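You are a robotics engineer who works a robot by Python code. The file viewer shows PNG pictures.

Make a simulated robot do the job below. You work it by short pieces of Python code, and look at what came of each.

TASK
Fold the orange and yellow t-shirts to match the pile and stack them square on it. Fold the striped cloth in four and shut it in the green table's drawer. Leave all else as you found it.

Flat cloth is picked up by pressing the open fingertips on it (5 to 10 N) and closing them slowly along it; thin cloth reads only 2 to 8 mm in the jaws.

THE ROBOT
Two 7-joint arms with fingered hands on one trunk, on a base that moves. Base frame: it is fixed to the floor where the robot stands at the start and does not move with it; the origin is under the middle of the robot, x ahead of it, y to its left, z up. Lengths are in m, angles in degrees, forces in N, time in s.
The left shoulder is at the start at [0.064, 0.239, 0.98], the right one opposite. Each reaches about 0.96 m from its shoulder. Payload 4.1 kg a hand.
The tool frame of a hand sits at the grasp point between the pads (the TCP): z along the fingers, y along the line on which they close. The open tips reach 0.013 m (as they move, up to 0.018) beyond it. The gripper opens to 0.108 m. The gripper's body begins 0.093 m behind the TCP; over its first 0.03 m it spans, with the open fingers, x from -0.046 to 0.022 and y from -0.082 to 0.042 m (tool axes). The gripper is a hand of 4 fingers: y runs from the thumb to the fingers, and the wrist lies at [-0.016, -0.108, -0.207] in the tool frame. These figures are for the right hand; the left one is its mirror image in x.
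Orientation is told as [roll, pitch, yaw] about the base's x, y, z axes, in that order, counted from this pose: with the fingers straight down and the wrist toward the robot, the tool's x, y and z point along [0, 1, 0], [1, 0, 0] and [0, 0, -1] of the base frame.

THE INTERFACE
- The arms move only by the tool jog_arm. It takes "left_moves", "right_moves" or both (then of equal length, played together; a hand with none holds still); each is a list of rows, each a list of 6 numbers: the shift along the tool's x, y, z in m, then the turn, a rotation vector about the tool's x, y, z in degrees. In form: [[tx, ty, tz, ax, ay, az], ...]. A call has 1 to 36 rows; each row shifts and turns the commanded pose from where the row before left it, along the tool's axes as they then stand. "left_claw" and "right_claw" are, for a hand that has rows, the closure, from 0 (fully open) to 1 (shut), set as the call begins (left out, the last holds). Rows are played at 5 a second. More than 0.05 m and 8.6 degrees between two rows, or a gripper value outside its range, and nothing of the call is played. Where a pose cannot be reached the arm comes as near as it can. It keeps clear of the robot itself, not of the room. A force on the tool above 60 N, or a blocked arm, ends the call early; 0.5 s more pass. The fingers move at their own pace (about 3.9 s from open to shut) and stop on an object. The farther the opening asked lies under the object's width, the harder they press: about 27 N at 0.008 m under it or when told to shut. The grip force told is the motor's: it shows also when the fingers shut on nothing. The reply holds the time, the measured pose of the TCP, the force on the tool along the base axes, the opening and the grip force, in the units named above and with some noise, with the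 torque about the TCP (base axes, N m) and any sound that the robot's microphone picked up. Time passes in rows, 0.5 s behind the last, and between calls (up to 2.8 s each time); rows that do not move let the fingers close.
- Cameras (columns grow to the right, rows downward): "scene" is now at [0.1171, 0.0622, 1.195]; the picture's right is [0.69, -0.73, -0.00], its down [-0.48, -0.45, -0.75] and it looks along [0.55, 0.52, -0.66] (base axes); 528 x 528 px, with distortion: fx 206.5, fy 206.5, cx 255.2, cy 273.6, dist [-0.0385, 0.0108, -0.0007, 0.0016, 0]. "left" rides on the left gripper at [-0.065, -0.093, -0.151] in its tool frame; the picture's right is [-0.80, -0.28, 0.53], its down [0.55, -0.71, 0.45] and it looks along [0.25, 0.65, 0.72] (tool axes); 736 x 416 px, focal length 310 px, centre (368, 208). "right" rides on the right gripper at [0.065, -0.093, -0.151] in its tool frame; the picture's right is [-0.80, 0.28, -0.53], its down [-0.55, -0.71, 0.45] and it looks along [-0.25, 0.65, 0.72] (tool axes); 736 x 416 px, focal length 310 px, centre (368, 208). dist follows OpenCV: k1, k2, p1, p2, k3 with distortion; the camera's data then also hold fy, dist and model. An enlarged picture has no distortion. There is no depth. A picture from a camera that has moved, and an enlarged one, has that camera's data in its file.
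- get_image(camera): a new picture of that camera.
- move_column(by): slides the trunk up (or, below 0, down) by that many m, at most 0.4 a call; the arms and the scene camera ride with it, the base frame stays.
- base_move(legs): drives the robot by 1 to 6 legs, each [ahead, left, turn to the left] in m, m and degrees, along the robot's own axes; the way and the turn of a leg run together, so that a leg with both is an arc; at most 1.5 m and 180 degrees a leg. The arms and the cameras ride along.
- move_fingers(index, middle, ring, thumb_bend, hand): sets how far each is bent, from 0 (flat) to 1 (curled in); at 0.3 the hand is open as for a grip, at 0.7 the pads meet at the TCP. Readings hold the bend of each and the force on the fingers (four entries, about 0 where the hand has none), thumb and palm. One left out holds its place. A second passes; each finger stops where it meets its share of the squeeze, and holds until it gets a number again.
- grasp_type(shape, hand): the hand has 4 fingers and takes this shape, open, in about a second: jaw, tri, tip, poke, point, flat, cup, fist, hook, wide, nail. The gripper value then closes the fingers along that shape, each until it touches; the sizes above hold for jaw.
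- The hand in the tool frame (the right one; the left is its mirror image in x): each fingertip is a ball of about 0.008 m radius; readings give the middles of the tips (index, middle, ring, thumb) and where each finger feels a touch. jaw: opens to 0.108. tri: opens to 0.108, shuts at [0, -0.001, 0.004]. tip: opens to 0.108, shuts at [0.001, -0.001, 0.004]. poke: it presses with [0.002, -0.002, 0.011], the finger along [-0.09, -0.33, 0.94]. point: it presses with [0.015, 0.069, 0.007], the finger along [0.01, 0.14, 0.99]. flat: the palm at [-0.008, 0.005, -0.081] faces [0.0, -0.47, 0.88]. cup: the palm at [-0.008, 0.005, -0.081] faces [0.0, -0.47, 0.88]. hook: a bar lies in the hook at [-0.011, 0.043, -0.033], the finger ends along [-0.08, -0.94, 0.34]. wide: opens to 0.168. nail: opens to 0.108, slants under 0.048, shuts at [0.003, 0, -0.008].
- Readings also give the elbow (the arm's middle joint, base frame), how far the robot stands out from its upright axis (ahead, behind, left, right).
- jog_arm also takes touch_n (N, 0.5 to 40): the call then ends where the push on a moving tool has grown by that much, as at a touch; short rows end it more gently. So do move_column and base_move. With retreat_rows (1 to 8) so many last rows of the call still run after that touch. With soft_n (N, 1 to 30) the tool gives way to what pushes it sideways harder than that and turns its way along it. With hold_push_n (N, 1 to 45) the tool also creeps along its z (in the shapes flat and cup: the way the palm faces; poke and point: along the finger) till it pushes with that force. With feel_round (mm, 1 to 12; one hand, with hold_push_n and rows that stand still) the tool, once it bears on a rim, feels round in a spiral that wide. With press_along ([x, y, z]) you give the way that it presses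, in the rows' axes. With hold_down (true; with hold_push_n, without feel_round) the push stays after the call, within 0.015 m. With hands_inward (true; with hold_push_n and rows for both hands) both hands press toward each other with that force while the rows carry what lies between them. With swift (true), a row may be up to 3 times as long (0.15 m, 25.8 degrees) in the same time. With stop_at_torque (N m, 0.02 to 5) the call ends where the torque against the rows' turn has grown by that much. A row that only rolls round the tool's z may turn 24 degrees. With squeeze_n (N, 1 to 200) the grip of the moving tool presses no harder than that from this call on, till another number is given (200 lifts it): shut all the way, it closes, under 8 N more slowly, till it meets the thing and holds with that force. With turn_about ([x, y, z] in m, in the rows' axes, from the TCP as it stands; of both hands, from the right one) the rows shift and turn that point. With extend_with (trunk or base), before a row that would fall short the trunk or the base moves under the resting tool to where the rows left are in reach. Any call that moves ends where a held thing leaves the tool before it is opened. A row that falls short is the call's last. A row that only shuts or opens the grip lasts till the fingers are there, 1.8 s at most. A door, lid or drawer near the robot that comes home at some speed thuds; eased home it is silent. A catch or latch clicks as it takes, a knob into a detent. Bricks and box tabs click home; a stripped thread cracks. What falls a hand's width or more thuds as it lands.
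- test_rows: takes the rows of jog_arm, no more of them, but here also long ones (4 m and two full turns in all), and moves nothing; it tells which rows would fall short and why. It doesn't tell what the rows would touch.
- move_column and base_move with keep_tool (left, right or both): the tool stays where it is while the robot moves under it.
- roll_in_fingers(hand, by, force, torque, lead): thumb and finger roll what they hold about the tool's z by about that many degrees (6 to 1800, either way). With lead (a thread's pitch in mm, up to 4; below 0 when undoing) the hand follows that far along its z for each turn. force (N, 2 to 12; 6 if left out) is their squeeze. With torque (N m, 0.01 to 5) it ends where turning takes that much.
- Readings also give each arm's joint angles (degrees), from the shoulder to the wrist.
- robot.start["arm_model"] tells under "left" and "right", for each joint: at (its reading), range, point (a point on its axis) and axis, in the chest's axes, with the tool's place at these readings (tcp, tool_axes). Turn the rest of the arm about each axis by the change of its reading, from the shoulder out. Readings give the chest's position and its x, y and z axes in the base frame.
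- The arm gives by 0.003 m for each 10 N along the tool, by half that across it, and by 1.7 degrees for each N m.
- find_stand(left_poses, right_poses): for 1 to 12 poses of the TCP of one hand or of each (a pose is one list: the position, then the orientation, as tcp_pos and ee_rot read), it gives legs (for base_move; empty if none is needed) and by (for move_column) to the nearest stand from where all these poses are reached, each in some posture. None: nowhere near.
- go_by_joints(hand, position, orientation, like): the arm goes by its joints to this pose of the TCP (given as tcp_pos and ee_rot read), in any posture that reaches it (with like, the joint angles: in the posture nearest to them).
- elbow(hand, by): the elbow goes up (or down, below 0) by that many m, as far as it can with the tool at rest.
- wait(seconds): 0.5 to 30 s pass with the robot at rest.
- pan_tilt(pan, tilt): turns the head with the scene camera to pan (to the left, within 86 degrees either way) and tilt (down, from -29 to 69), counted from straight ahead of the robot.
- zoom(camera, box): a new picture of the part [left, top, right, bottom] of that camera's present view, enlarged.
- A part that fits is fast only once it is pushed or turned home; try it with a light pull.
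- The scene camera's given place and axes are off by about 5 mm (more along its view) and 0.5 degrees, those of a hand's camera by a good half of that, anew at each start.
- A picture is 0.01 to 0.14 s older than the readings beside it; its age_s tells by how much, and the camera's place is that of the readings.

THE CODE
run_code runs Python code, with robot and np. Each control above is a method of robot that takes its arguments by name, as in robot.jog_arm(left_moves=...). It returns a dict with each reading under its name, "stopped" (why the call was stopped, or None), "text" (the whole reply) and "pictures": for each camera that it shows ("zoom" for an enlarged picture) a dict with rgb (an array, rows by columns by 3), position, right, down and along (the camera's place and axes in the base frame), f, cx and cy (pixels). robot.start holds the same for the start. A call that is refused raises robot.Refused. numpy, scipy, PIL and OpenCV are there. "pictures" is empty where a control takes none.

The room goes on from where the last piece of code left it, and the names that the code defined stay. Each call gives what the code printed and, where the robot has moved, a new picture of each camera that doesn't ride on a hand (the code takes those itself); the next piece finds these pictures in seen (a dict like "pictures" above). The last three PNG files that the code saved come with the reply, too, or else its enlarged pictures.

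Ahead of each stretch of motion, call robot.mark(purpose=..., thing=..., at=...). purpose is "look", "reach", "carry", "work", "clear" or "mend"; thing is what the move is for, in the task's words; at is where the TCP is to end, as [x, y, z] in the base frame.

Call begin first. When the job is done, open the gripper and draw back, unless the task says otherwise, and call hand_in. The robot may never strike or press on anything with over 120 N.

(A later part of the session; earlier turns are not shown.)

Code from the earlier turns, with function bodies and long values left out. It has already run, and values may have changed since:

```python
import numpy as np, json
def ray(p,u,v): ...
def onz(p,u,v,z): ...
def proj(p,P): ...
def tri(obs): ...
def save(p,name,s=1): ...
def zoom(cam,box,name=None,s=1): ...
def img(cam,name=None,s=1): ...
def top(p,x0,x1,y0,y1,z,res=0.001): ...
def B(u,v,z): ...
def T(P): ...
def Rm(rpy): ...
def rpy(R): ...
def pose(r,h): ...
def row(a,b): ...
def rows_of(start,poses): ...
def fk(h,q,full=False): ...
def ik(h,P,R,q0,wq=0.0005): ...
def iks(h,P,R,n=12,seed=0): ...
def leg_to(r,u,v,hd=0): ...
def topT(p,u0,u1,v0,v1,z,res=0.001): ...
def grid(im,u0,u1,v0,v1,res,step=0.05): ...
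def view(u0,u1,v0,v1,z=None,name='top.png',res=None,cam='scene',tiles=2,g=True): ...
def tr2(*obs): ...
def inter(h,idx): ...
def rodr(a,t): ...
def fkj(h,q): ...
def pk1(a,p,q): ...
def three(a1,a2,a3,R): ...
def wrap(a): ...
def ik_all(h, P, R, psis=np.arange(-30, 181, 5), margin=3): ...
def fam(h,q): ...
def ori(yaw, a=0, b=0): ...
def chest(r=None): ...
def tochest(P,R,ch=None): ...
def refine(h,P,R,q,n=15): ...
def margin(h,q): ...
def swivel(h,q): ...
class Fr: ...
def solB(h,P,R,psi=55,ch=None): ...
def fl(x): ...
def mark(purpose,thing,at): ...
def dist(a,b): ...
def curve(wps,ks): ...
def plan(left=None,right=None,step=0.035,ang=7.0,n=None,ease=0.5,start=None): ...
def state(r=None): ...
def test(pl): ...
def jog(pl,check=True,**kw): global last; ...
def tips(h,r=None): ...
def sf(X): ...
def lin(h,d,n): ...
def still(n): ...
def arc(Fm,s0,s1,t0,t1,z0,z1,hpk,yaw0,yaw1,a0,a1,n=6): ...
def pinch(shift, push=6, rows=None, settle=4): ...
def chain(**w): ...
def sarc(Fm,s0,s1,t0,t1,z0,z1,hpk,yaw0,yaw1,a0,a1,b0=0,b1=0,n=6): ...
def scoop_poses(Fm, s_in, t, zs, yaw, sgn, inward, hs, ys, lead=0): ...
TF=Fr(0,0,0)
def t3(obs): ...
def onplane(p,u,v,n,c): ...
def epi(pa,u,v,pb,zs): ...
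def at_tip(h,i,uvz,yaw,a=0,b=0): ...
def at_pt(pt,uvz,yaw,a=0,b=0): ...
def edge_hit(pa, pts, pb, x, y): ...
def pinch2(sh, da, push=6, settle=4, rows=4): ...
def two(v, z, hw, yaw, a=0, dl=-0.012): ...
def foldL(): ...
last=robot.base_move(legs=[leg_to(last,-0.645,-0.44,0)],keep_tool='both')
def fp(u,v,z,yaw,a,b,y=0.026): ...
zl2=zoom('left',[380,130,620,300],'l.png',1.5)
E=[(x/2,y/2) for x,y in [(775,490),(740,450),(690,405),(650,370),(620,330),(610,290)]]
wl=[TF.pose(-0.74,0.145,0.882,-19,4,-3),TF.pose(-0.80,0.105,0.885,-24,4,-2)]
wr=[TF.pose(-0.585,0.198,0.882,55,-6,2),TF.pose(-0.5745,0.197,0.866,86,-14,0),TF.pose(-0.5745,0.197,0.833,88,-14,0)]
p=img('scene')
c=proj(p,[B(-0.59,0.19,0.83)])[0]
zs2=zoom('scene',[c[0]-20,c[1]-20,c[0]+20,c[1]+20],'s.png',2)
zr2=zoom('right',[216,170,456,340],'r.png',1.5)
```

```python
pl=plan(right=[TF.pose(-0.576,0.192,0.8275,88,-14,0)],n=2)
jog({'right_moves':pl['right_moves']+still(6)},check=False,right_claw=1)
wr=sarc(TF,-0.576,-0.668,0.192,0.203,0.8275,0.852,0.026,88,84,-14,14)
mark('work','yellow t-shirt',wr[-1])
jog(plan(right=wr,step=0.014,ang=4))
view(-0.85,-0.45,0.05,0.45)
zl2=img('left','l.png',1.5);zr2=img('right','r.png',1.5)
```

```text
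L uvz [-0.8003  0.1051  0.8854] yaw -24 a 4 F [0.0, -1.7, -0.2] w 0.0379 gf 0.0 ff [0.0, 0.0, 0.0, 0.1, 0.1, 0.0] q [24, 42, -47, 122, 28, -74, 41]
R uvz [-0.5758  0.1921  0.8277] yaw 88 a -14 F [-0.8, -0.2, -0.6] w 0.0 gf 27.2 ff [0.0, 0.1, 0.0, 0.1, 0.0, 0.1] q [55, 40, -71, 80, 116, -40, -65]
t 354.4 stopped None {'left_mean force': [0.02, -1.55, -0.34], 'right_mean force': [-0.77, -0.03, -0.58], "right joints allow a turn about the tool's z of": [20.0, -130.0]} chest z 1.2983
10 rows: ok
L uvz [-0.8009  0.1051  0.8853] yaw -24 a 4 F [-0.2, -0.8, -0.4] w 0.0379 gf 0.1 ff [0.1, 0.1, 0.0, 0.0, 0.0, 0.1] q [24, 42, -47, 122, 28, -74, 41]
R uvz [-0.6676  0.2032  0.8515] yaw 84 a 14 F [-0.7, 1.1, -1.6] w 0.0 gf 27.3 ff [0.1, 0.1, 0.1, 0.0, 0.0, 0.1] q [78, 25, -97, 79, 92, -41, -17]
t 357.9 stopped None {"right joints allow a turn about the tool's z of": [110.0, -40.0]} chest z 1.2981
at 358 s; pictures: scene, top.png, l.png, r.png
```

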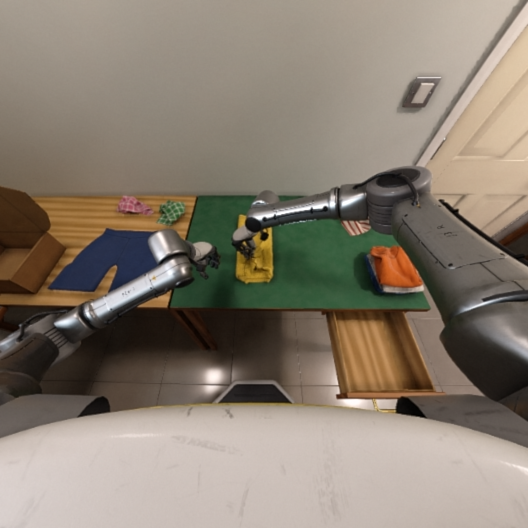

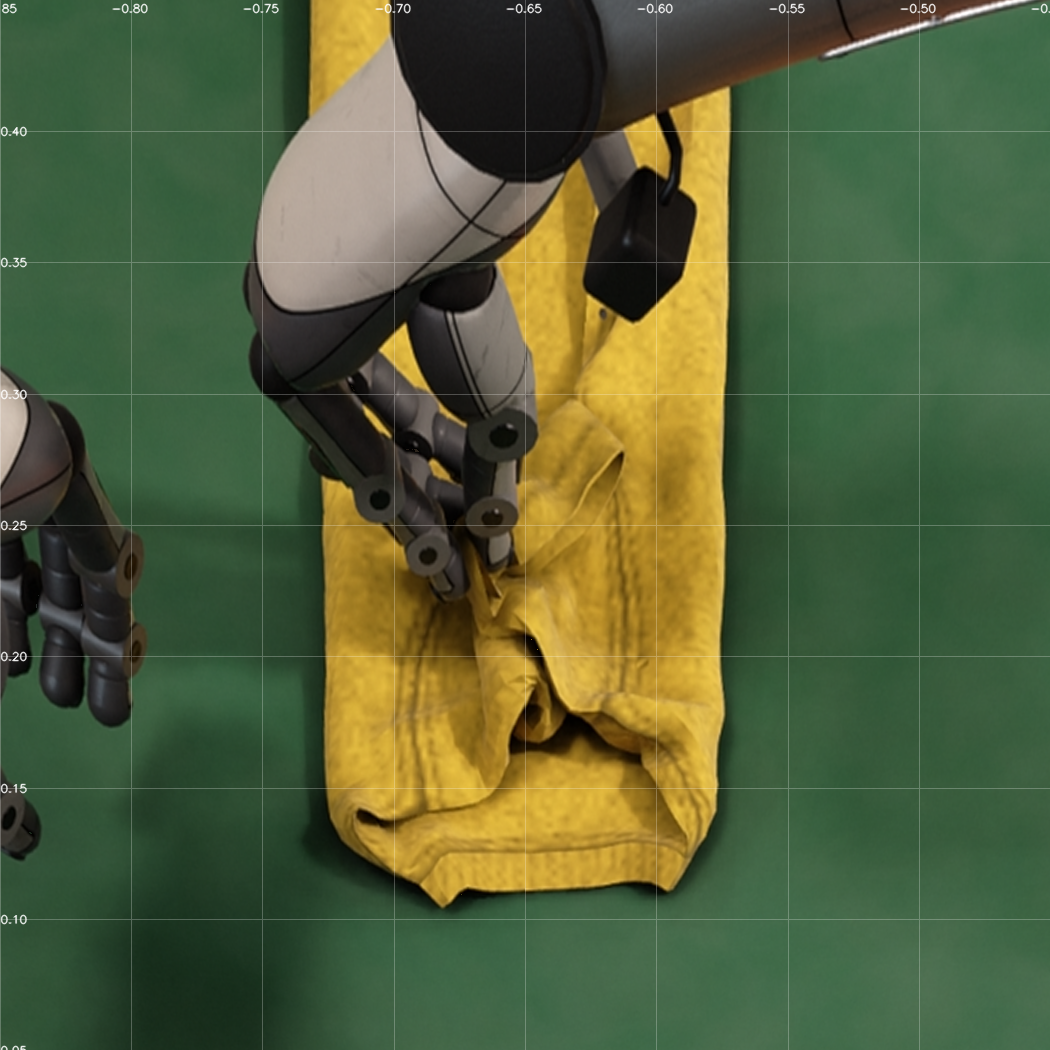

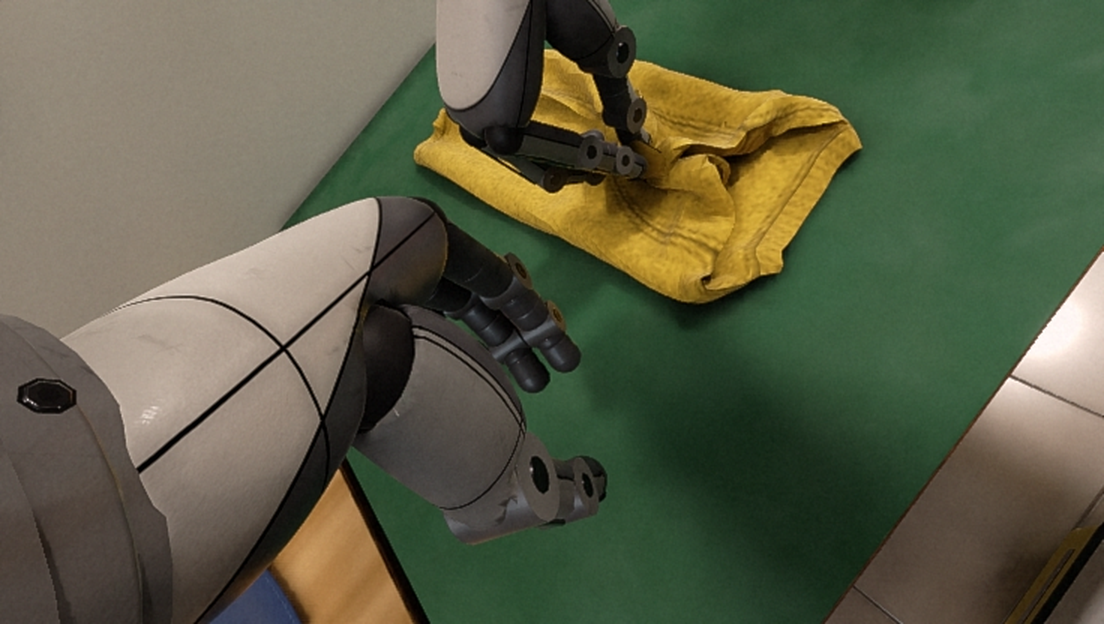

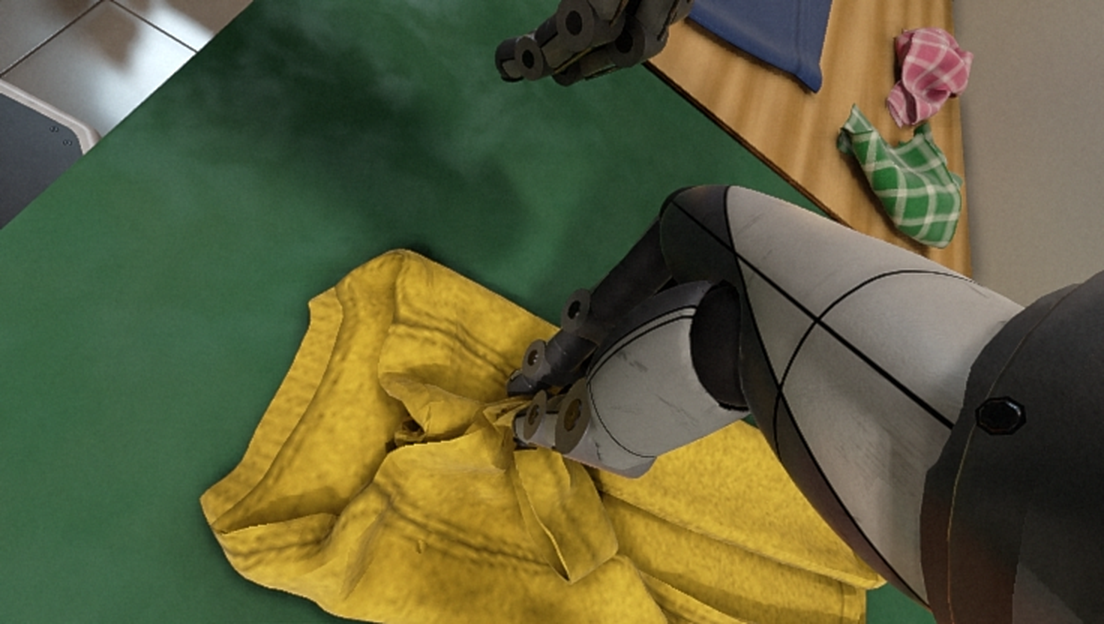

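```python
jog(plan(right=[TF.pose(-0.681,0.204,0.840,82,18)],n=3))
wr=[TF.pose(-0.696,0.205,0.843,80,16),TF.pose(-0.700,0.20,0.872,72,12),TF.pose(-0.645,0.16,0.885,45,7,1),fp(-0.603,0.148,0.858,24,5,2)]
wl=[TF.pose(-0.801,0.105,0.885,-24,4,-2),TF.pose(-0.80,0.105,0.885,-24,4,-2),TF.pose(-0.775,0.105,0.882,-23,4,-2),fp(-0.683,0.143,0.858,-22,5,-2)]
pl=plan(left=wl,right=wr,step=0.018)
mark('reach','yellow t-shirt',wr[-1])
jog({k:still(3)+v for k,v in pl.items()},right_claw=0.66)
view(-0.85,-0.45,0.05,0.55)
zl2=img('left','l.png',1.5);zr2=img('right','r.png',1.5)
```

```text
3 rows: ok
L uvz [-0.801   0.1051  0.8853] yaw -24 a 4 F [-0.2, -1.0, -0.5] w 0.0379 gf 0.1 ff [0.0, 0.0, 0.0, 0.1, 0.0, 0.1] q [24, 42, -47, 122, 28, -74, 41]
R uvz [-0.6812  0.2034  0.8397] yaw 82 a 18 F [-0.6, 0.2, -0.3] w 0.0 gf 27.0 ff [0.0, 0.0, 0.0, 0.1, 0.1, 0.0] q [78, 20, -98, 75, 91, -44, -13]
t 359.1 stopped None {"right joints allow a turn about the tool's z of": [90.0, -40.0]} chest z 1.2981
16 rows: ok
L uvz [-0.6919  0.1189  0.8642] yaw -22 a 5 F [0.5, -0.8, -1.8] w 0.0379 gf 0.1 ff [0.0, 0.1, 0.0, 0.0, 0.0, 0.0] q [30, 27, -54, 112, 19, -79, 47]
R uvz [-0.5924  0.1249  0.8647] yaw 24 a 5 F [-1.6, 1.1, -0.7] w 0.0372 gf 0.1 ff [0.0, 0.0, 0.0, 0.0, 0.0, 0.0] q [59, 43, -91, 113, 26, -58, 80]
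t 364.1 stopped None {"left joints allow a turn about the tool's z of": [210.0, -30.0], "right joints allow a turn about the tool's z of": [40.0, -50.0]} chest z 1.298
at 364 s; pictures: scene, top.png, l.png, r.png
```

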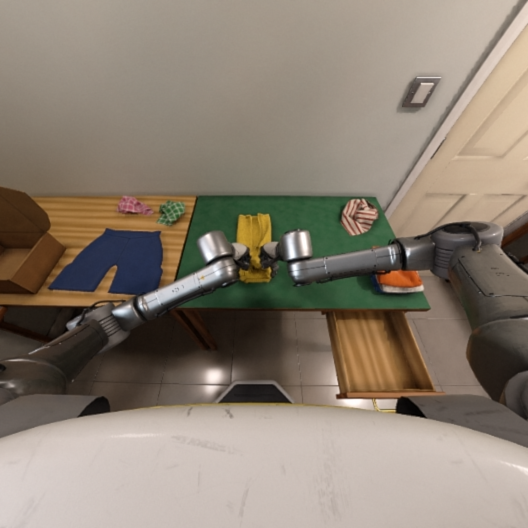

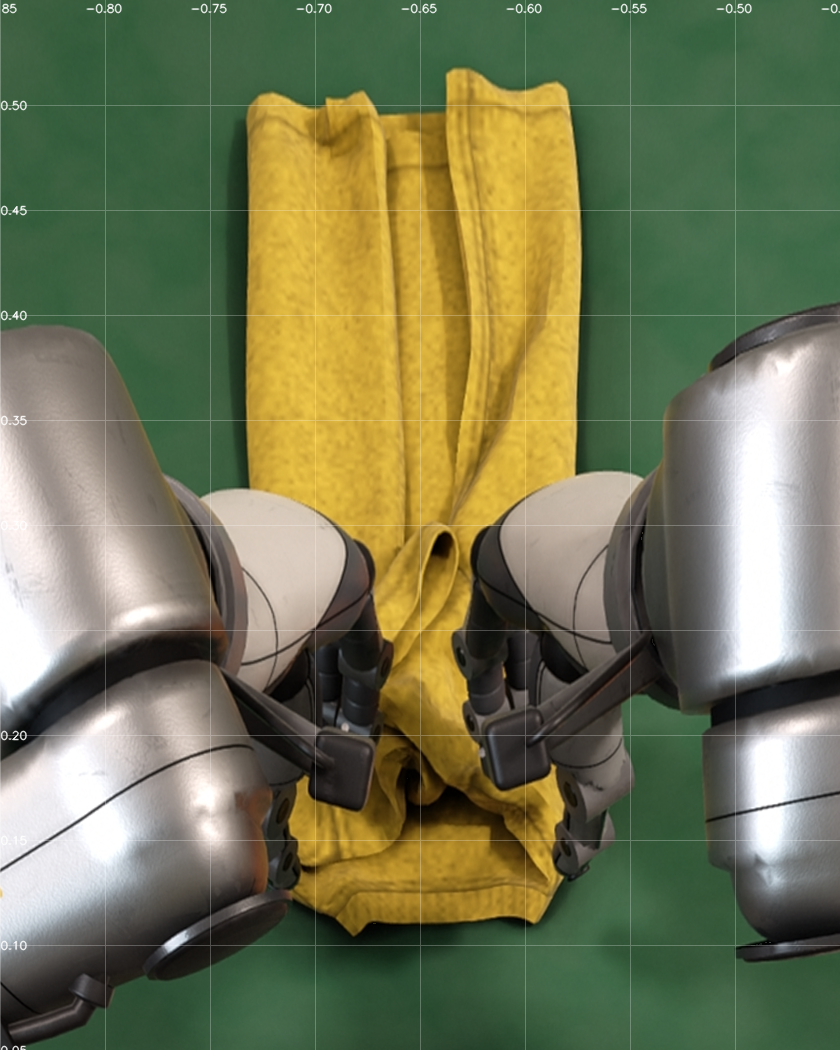

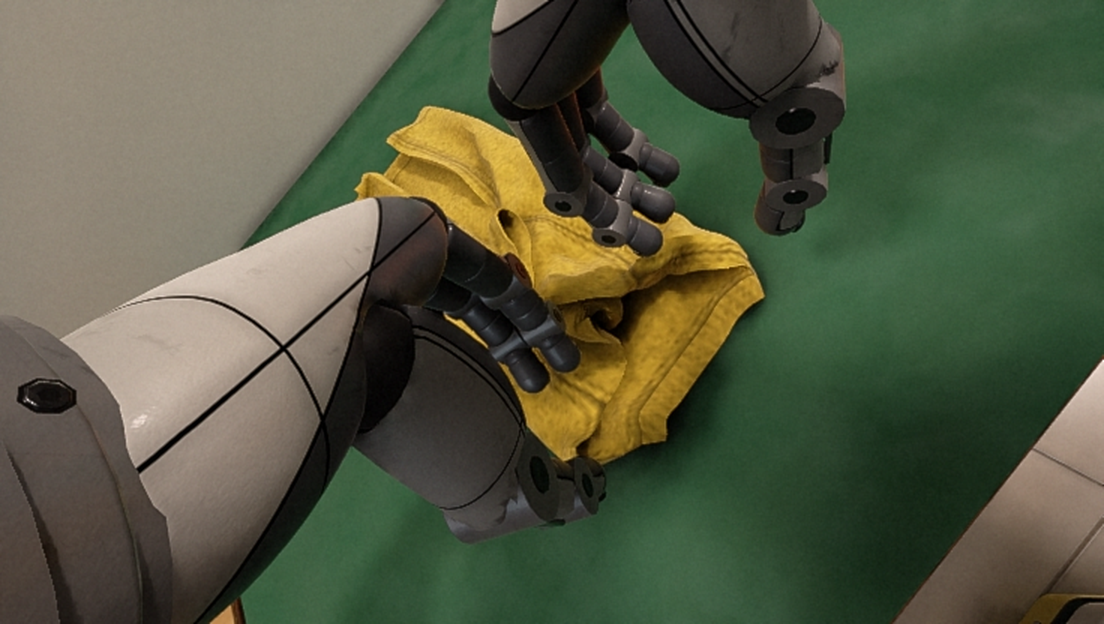

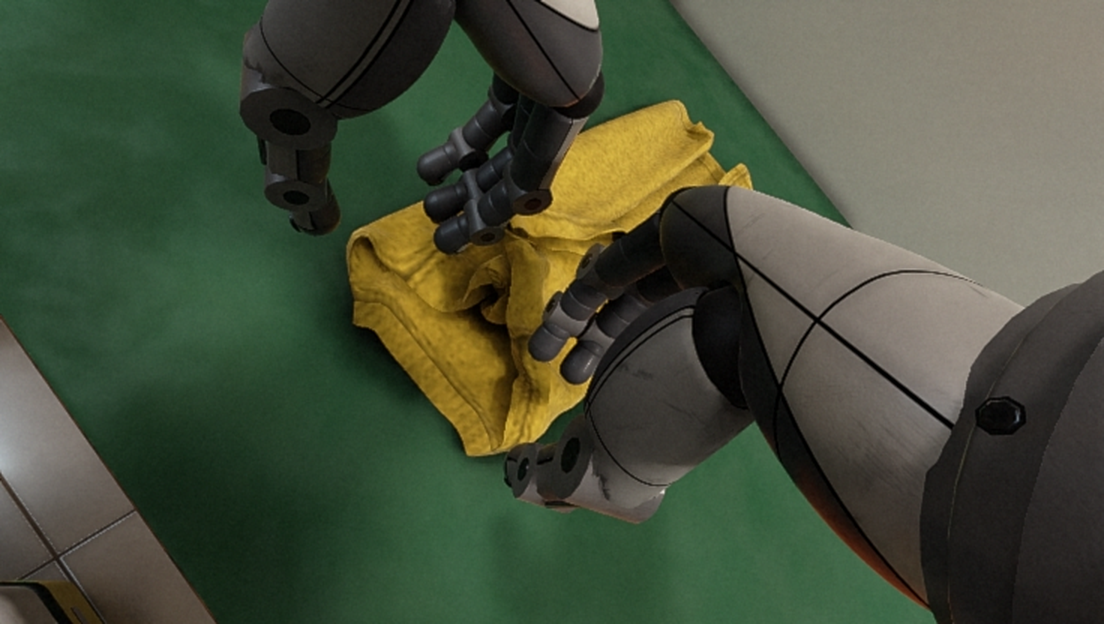

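```python
gl=[fp(-0.680,0.142,0.835,-22,5,-2),fp(-0.680,0.143,0.8135,-22,5,-2)]
gr=[fp(-0.604,0.146,0.835,24,5,2),fp(-0.604,0.147,0.8135,24,5,2)]
mark('reach','yellow t-shirt',gr[-1])
jog(plan(left=gl,right=gr,step=0.014))
jog({'left_moves':still(3),'right_moves':still(3)},check=False,hold_push_n=5)
zl_=tips('left')[:2,2].mean();zr_=tips('right')[:2,2].mean();print(zl_,zr_)
dl=[fp(-0.677,0.011,zl_,-22,5,-2)];dr=[fp(-0.601,0.014,zr_,24,5,2)]
mark('work','yellow t-shirt',dr[-1])
jog(plan(left=dl,right=dr,step=0.014),hold_push_n=5)
print(tips('left').round(4),tips('right').round(4))
view(-0.85,-0.45,-0.06,0.44)
zl2=zoom('left',[280,100,640,380],'l.png',1.5)
zr2=zoom('right',[96,100,456,380],'r.png',1.5)
```

```text
4 rows: ok
L uvz [-0.6893  0.1196  0.82  ] yaw -22 a 5 F [0.3, -0.3, -0.1] w 0.0379 gf 0.0 ff [0.0, 0.0, 0.0, 0.0, 0.0, 0.1] q [28, 26, -56, 106, 16, -73, 46]
R uvz [-0.5935  0.1235  0.8197] yaw 24 a 5 F [-1.2, 1.5, 1.0] w 0.0372 gf 0.1 ff [0.0, 0.0, 0.0, 0.1, 0.0, 0.0] q [55, 40, -92, 107, 21, -55, 80]
t 365.4 stopped None {"left joints allow a turn about the tool's z of": [210.0, -30.0], "right joints allow a turn about the tool's z of": [40.0, -240.0]} chest z 1.2988
L uvz [-0.6893  0.1195  0.8171] yaw -22 a 5 F [0.0, -0.2, 5.6] w 0.0374 gf 0.0 ff [0.1, 0.1, 0.1, 0.0, 0.0, 0.1] q [28, 26, -56, 106, 16, -72, 46]
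R uvz [-0.5933  0.1235  0.818 ] yaw 24 a 5 F [-1.9, 1.4, 4.4] w 0.0374 gf 0.1 ff [0.0, 0.0, 0.0, 0.0, 0.0, 0.0] q [55, 40, -92, 107, 21, -55, 80]
t 366.6 stopped None {'left_mean force': [-0.3, -0.27, 3.05], 'right_mean force': [-0.86, 1.49, 2.53], "left joints allow a turn about the tool's z of": [210.0, -30.0], "right joints allow a turn about the tool's z of": [40.0, -240.0]} chest z 1.2989
0.8107128686623073 0.8119825364816926
11 rows: ok
L uvz [-0.6872 -0.0133  0.8184] yaw -22 a 5 F [0.4, 1.2, 2.0] w 0.0365 gf 0.1 ff [0.0, 0.1, 0.1, 0.0, 0.0, 0.1] q [15, 27, -62, 123, 2, -81, 51]
R uvz [-0.5908 -0.0097  0.819 ] yaw 24 a 5 F [0.2, 2.2, 3.0] w 0.0374 gf 0.0 ff [0.0, 0.1, 0.1, 0.1, 0.1, 0.0] q [44, 43, -94, 125, 6, -70, 86]
t 369.3 stopped None {"left joints allow a turn about the tool's z of": [220.0, -30.0], "right joints allow a turn about the tool's z of": [40.0, -240.0]} chest z 1.2988
[[-0.67    0.0076  0.8116]
 [-0.6862  0.0135  0.8114]
 [-0.7037  0.021   0.815 ]
 [-0.6981 -0.0385  0.8175]] [[-0.6096  0.0097  0.8133]
 [-0.5928  0.0176  0.8136]
 [-0.576   0.0261  0.8155]
 [-0.5776 -0.0344  0.8179]]
at 369 s; pictures: scene, top.png, l.png, r.png
```

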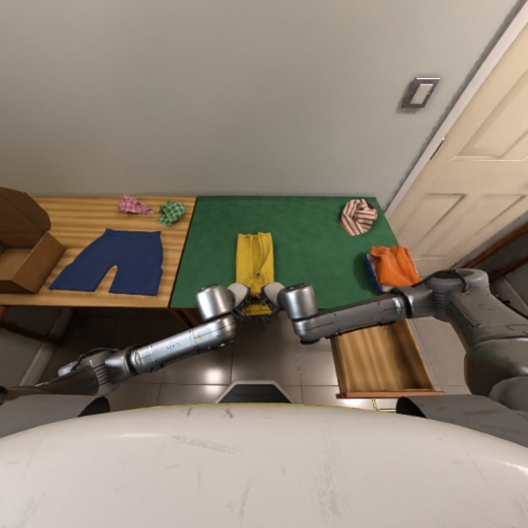

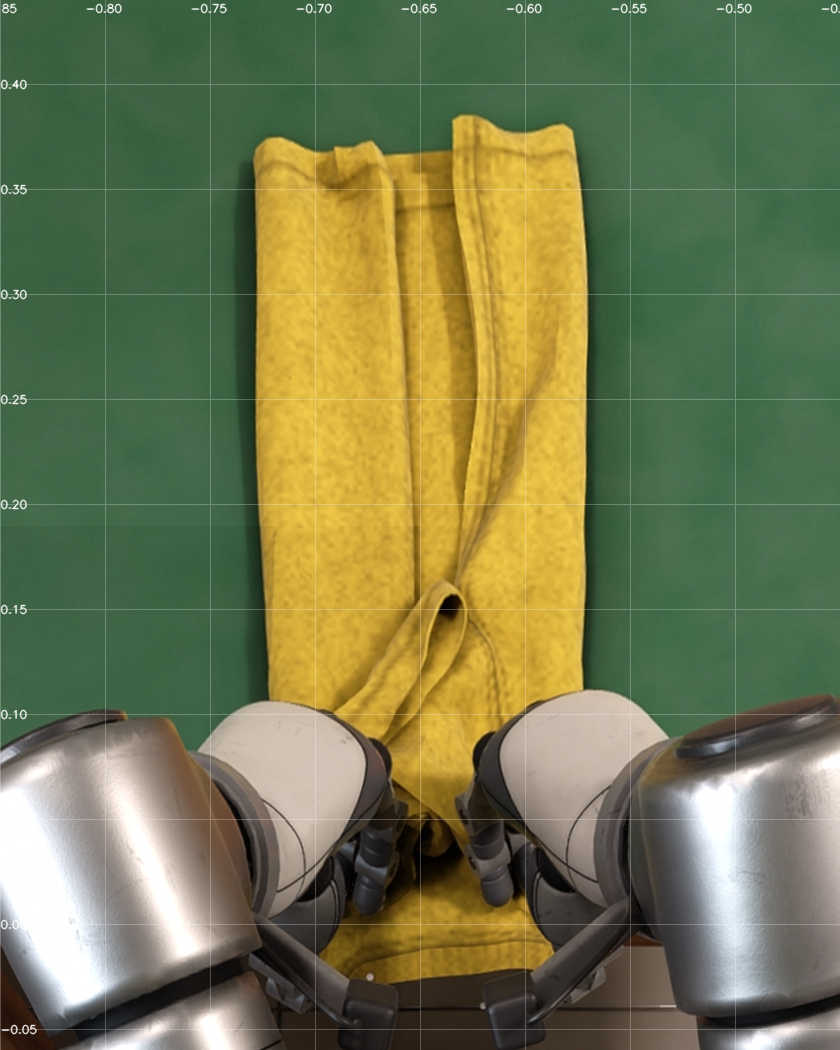

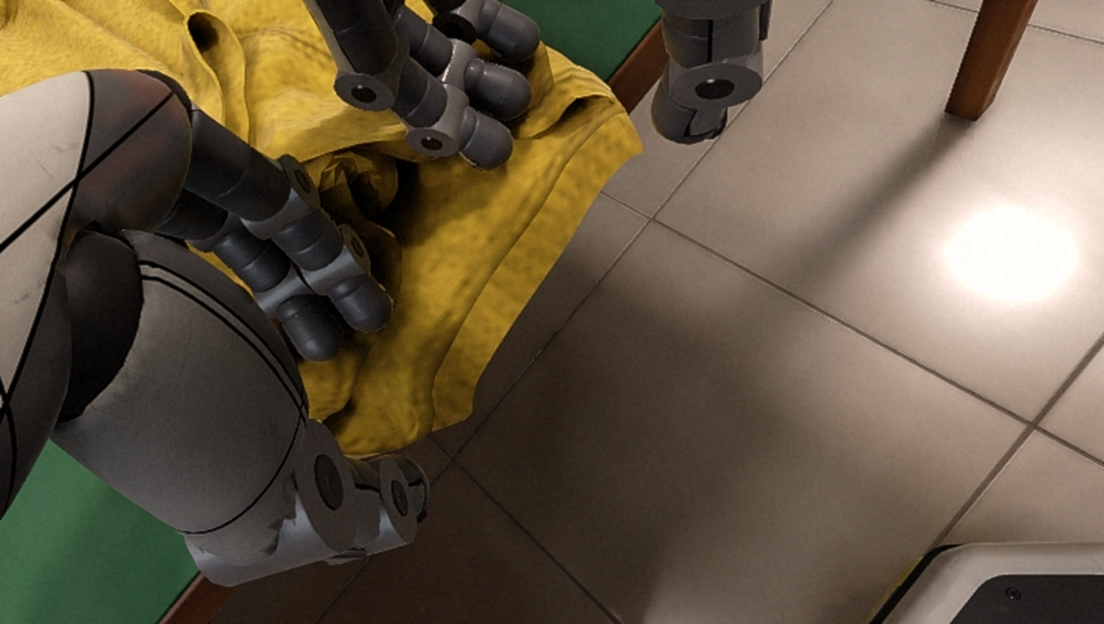

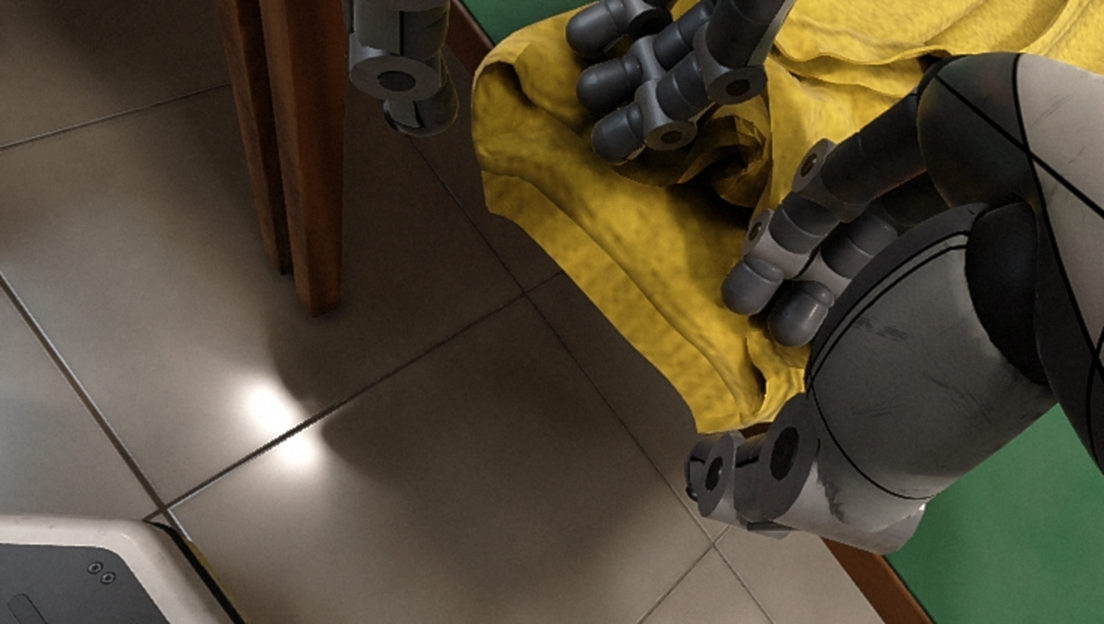

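```python
tl=[fp(-0.678,0.010,0.816,-20,-10,-4,0.031),fp(-0.676,0.011,0.817,-17,-31,-6,0.033)]
tr=[fp(-0.600,0.013,0.817,22,-10,4,0.031),fp(-0.599,0.013,0.818,18,-31,6,0.033)]
cl=[TF.pose(-0.681,-0.007,0.8135,-17,-31,-6)];cr=[TF.pose(-0.594,-0.005,0.814,18,-31,6)]
hl=sarc(TF,-0.681,-0.691,-0.007,0.335,0.8135,0.85,0.10,-17,-14,-31,20,-6,-12)
hr=sarc(TF,-0.594,-0.605,-0.005,0.339,0.814,0.85,0.10,18,17,-31,20,6,12)
if chain(left=tl+cl+hl,right=tr+cr+hr):
    mark('reach','yellow t-shirt',tr[-1])
    jog(plan(left=tl,right=tr,step=0.012,ang=5),left_claw=0.54,right_claw=0.54)
    print(tips('left').round(4),tips('right').round(4))
    zl2=zoom('left',[280,100,640,380],'l.png',1.5)
    zr2=zoom('right',[96,100,456,380],'r.png',1.5)
```

```text
9 rows: ok
9 rows: ok
L uvz [-0.6844 -0.0176  0.802 ] yaw -17 a -30 F [1.0, 0.7, 1.2] w 0.0506 gf 0.1 ff [0.0, 0.1, 0.0, 0.0, 0.0, 0.1] q [-11, 24, -53, 108, -53, -32, 73]
R uvz [-0.5895 -0.0158  0.8037] yaw 18 a -31 F [-1.2, 1.7, 1.7] w 0.0509 gf 0.0 ff [0.0, 0.0, 0.0, 0.0, 0.0, 0.1] q [22, 43, -92, 110, -55, -60, 111]
t 371.8 stopped None {"left joints allow a turn about the tool's z of": [200.0, -50.0], "right joints allow a turn about the tool's z of": [130.0, -280.0]} chest z 1.2979
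[[-0.6665  0.0079  0.8154]
 [-0.6845  0.0152  0.8132]
 [-0.7023  0.0196  0.816 ]
 [-0.6946 -0.0425  0.7828]] [[-0.6079  0.0101  0.8179]
 [-0.5901  0.0164  0.8164]
 [-0.5717  0.021   0.818 ]
 [-0.5783 -0.0414  0.784 ]]
at 372 s; pictures: scene, l.png, r.png
```

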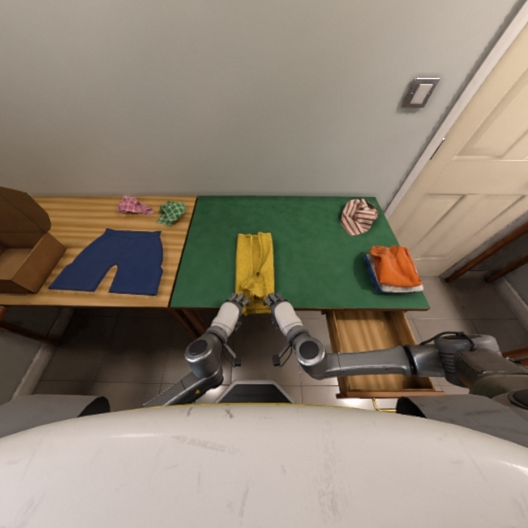

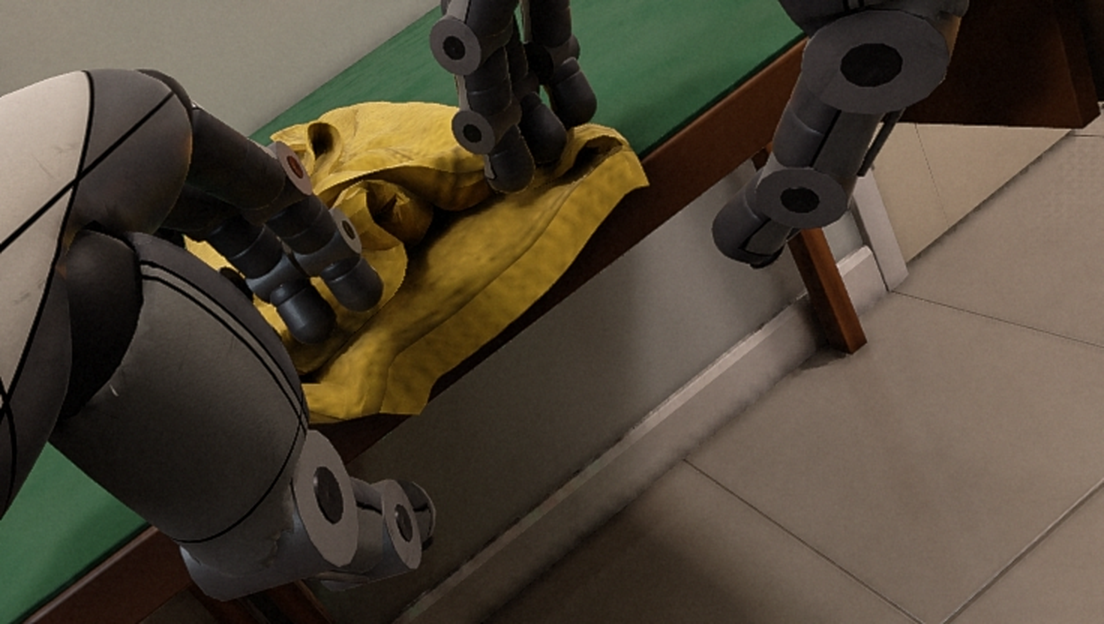

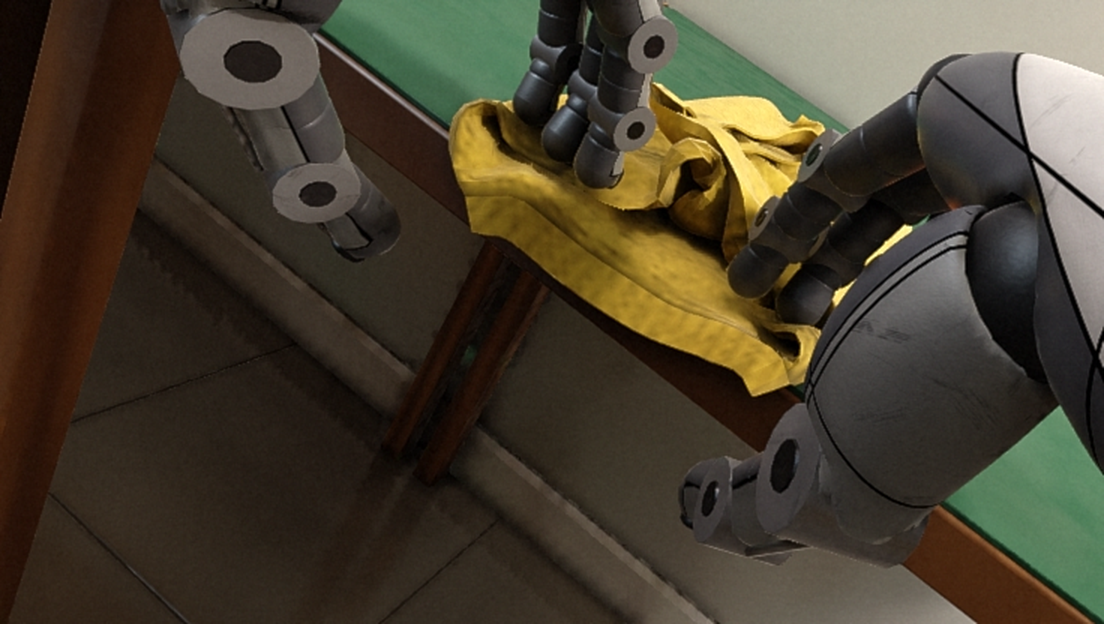

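```python
def lerp(a,b,x): return np.array(a)+(np.array(b)-np.array(a))*x
L0=T(pose(last,'left')[0]);R0=T(pose(last,'right')[0])
L1=(-0.681,-0.005,0.816);R1=(-0.595,-0.003,0.8165)
pl_,pr_=[],[]
for k in range(1,10):
    xv=min(1,k/3);xz=k/9
    for P0,P1,o,yw,b in ((L0,L1,pl_,-17,-6),(R0,R1,pr_,18,6)):
        q=lerp(P0,P1,xv);o.append(TF.pose(q[0],q[1],P0[2]+(P1[2]-P0[2])*xz,yw,-31,b))
jog({'left_moves':rows_of(pose(last,'left'),pl_)+still(3),'right_moves':rows_of(pose(last,'right'),pr_)+still(3)},left_claw=1,right_claw=1)
print(last['left_fingertips'],last['right_fingertips'])
zl2=zoom('left',[280,100,640,380],'l.png',1.5)
zr2=zoom('right',[96,100,456,380],'r.png',1.5)
```

```text
12 rows: ok
L uvz [-0.6812 -0.0058  0.8164] yaw -17 a -31 F [-0.3, 0.1, 1.6] w 0.0 gf 27.1 ff [0.1, 0.1, 0.0, 0.1, 0.0, 0.0] q [-9, 24, -53, 110, -51, -33, 72]
R uvz [-0.5949 -0.0024  0.8167] yaw 18 a -31 F [-1.1, 2.8, 2.2] w 0.0 gf 26.9 ff [0.1, 0.0, 0.1, 0.1, 0.0, 0.1] q [24, 42, -90, 111, -52, -60, 108]
t 374.8 stopped None {'left_mean force': [0.24, 0.12, 0.81], 'right_mean force': [-1.38, 1.84, 1.59], "left joints allow a turn about the tool's z of": [200.0, -50.0], "right joints allow a turn about the tool's z of": [80.0, -270.0]} chest z 1.298
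[[-0.0099, 0.0035, 0.0044], [0.0067, 0.004, 0.006], [0.0276, 0.0012, 0.0004], [-0.0009, -0.0086, 0.0037]] [[0.011, 0.0011, 0.0043], [-0.0097, 0.0058, 0.0062], [-0.0278, -0.0004, 0.0005], [0.0005, -0.0091, 0.0031]]
at 376 s; pictures: scene, l.png, r.png
```

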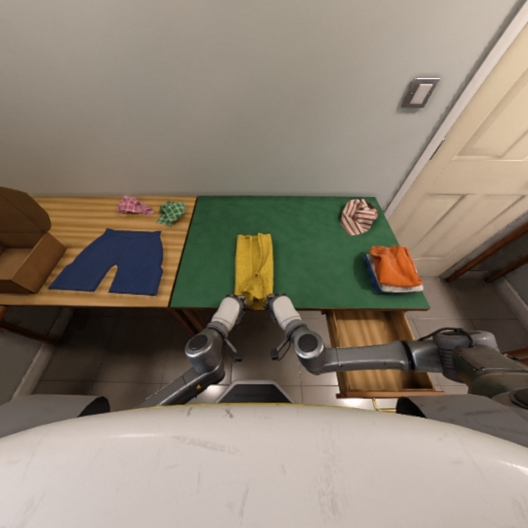

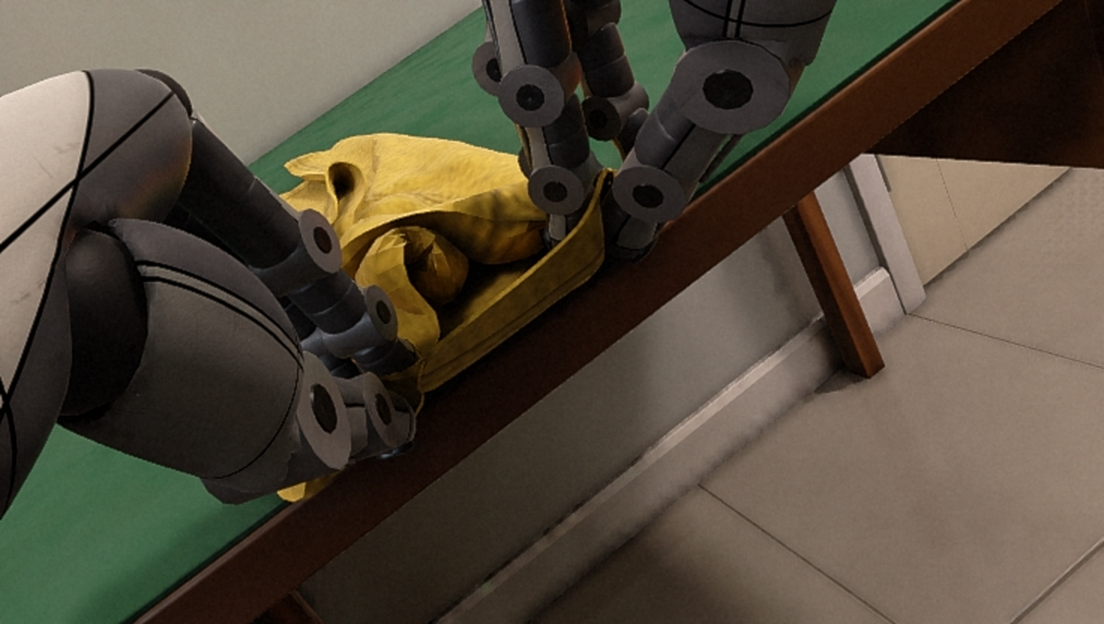

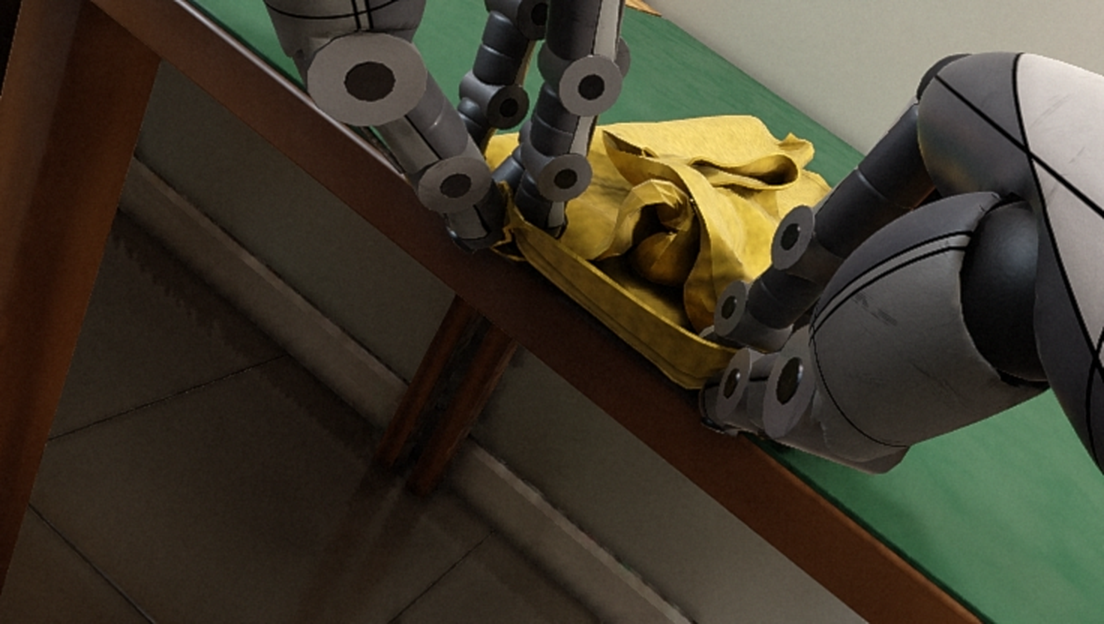

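```python
hl=sarc(TF,-0.681,-0.694,-0.006,0.340,0.8164,0.850,0.105,-17,-15,-31,18,-6,-11,n=8)
hr=sarc(TF,-0.595,-0.608,-0.0025,0.343,0.8167,0.850,0.105,18,17,-31,18,6,11,n=8)
mark('work','yellow t-shirt',hr[-1])
plh=plan(left=hl,right=hr,step=0.02,ang=4,ease=0.4)
if test(plh):
    jog({k:v[:8] for k,v in plh.items()},check=False)
    if min(last['left_gripper_force'],last['right_gripper_force'])>24:
        jog({k:v[8:] for k,v in plh.items()},check=False)
view(-0.85,-0.45,0.04,0.44)
zl2=img('left','l.png',1.5);zr2=img('right','r.png',1.5)
```

```text
24 rows: ok
L uvz [-0.6843  0.0862  0.9029] yaw -16 a -18 F [2.8, -0.6, 0.7] w 0.0 gf 26.8 ff [0.1, 0.0, 0.1, 0.0, 0.0, 0.1] q [16, 30, -55, 122, -9, -64, 58]
R uvz [-0.5983  0.0888  0.9027] yaw 18 a -18 F [-1.7, 1.0, 1.1] w 0.0 gf 27.2 ff [0.0, 0.1, 0.0, 0.1, 0.1, 0.0] q [42, 46, -86, 122, -13, -62, 95]
t 378.0 stopped None {"left joints allow a turn about the tool's z of": [240.0, -50.0], "right joints allow a turn about the tool's z of": [60.0, -280.0]} chest z 1.2982
L uvz [-0.6944  0.3405  0.8496] yaw -15 a 18 F [0.9, -0.8, -0.2] w 0.0 gf 27.3 ff [0.0, 0.1, 0.1, 0.1, 0.1, 0.0] q [62, 11, -49, 42, 55, -62, 24]
R uvz [-0.6085  0.3447  0.8488] yaw 17 a 18 F [-1.4, 0.0, 0.6] w 0.0 gf 27.0 ff [0.1, 0.0, 0.1, 0.0, 0.0, 0.0] q [72, 15, -83, 40, 87, -49, 27]
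t 383.0 stopped None {"left joints allow a turn about the tool's z of": [10.0, -20.0], "right joints allow a turn about the tool's z of": [20.0, -10.0]} chest z 1.2984
at 383 s; pictures: scene, top.png, l.png, r.png
```

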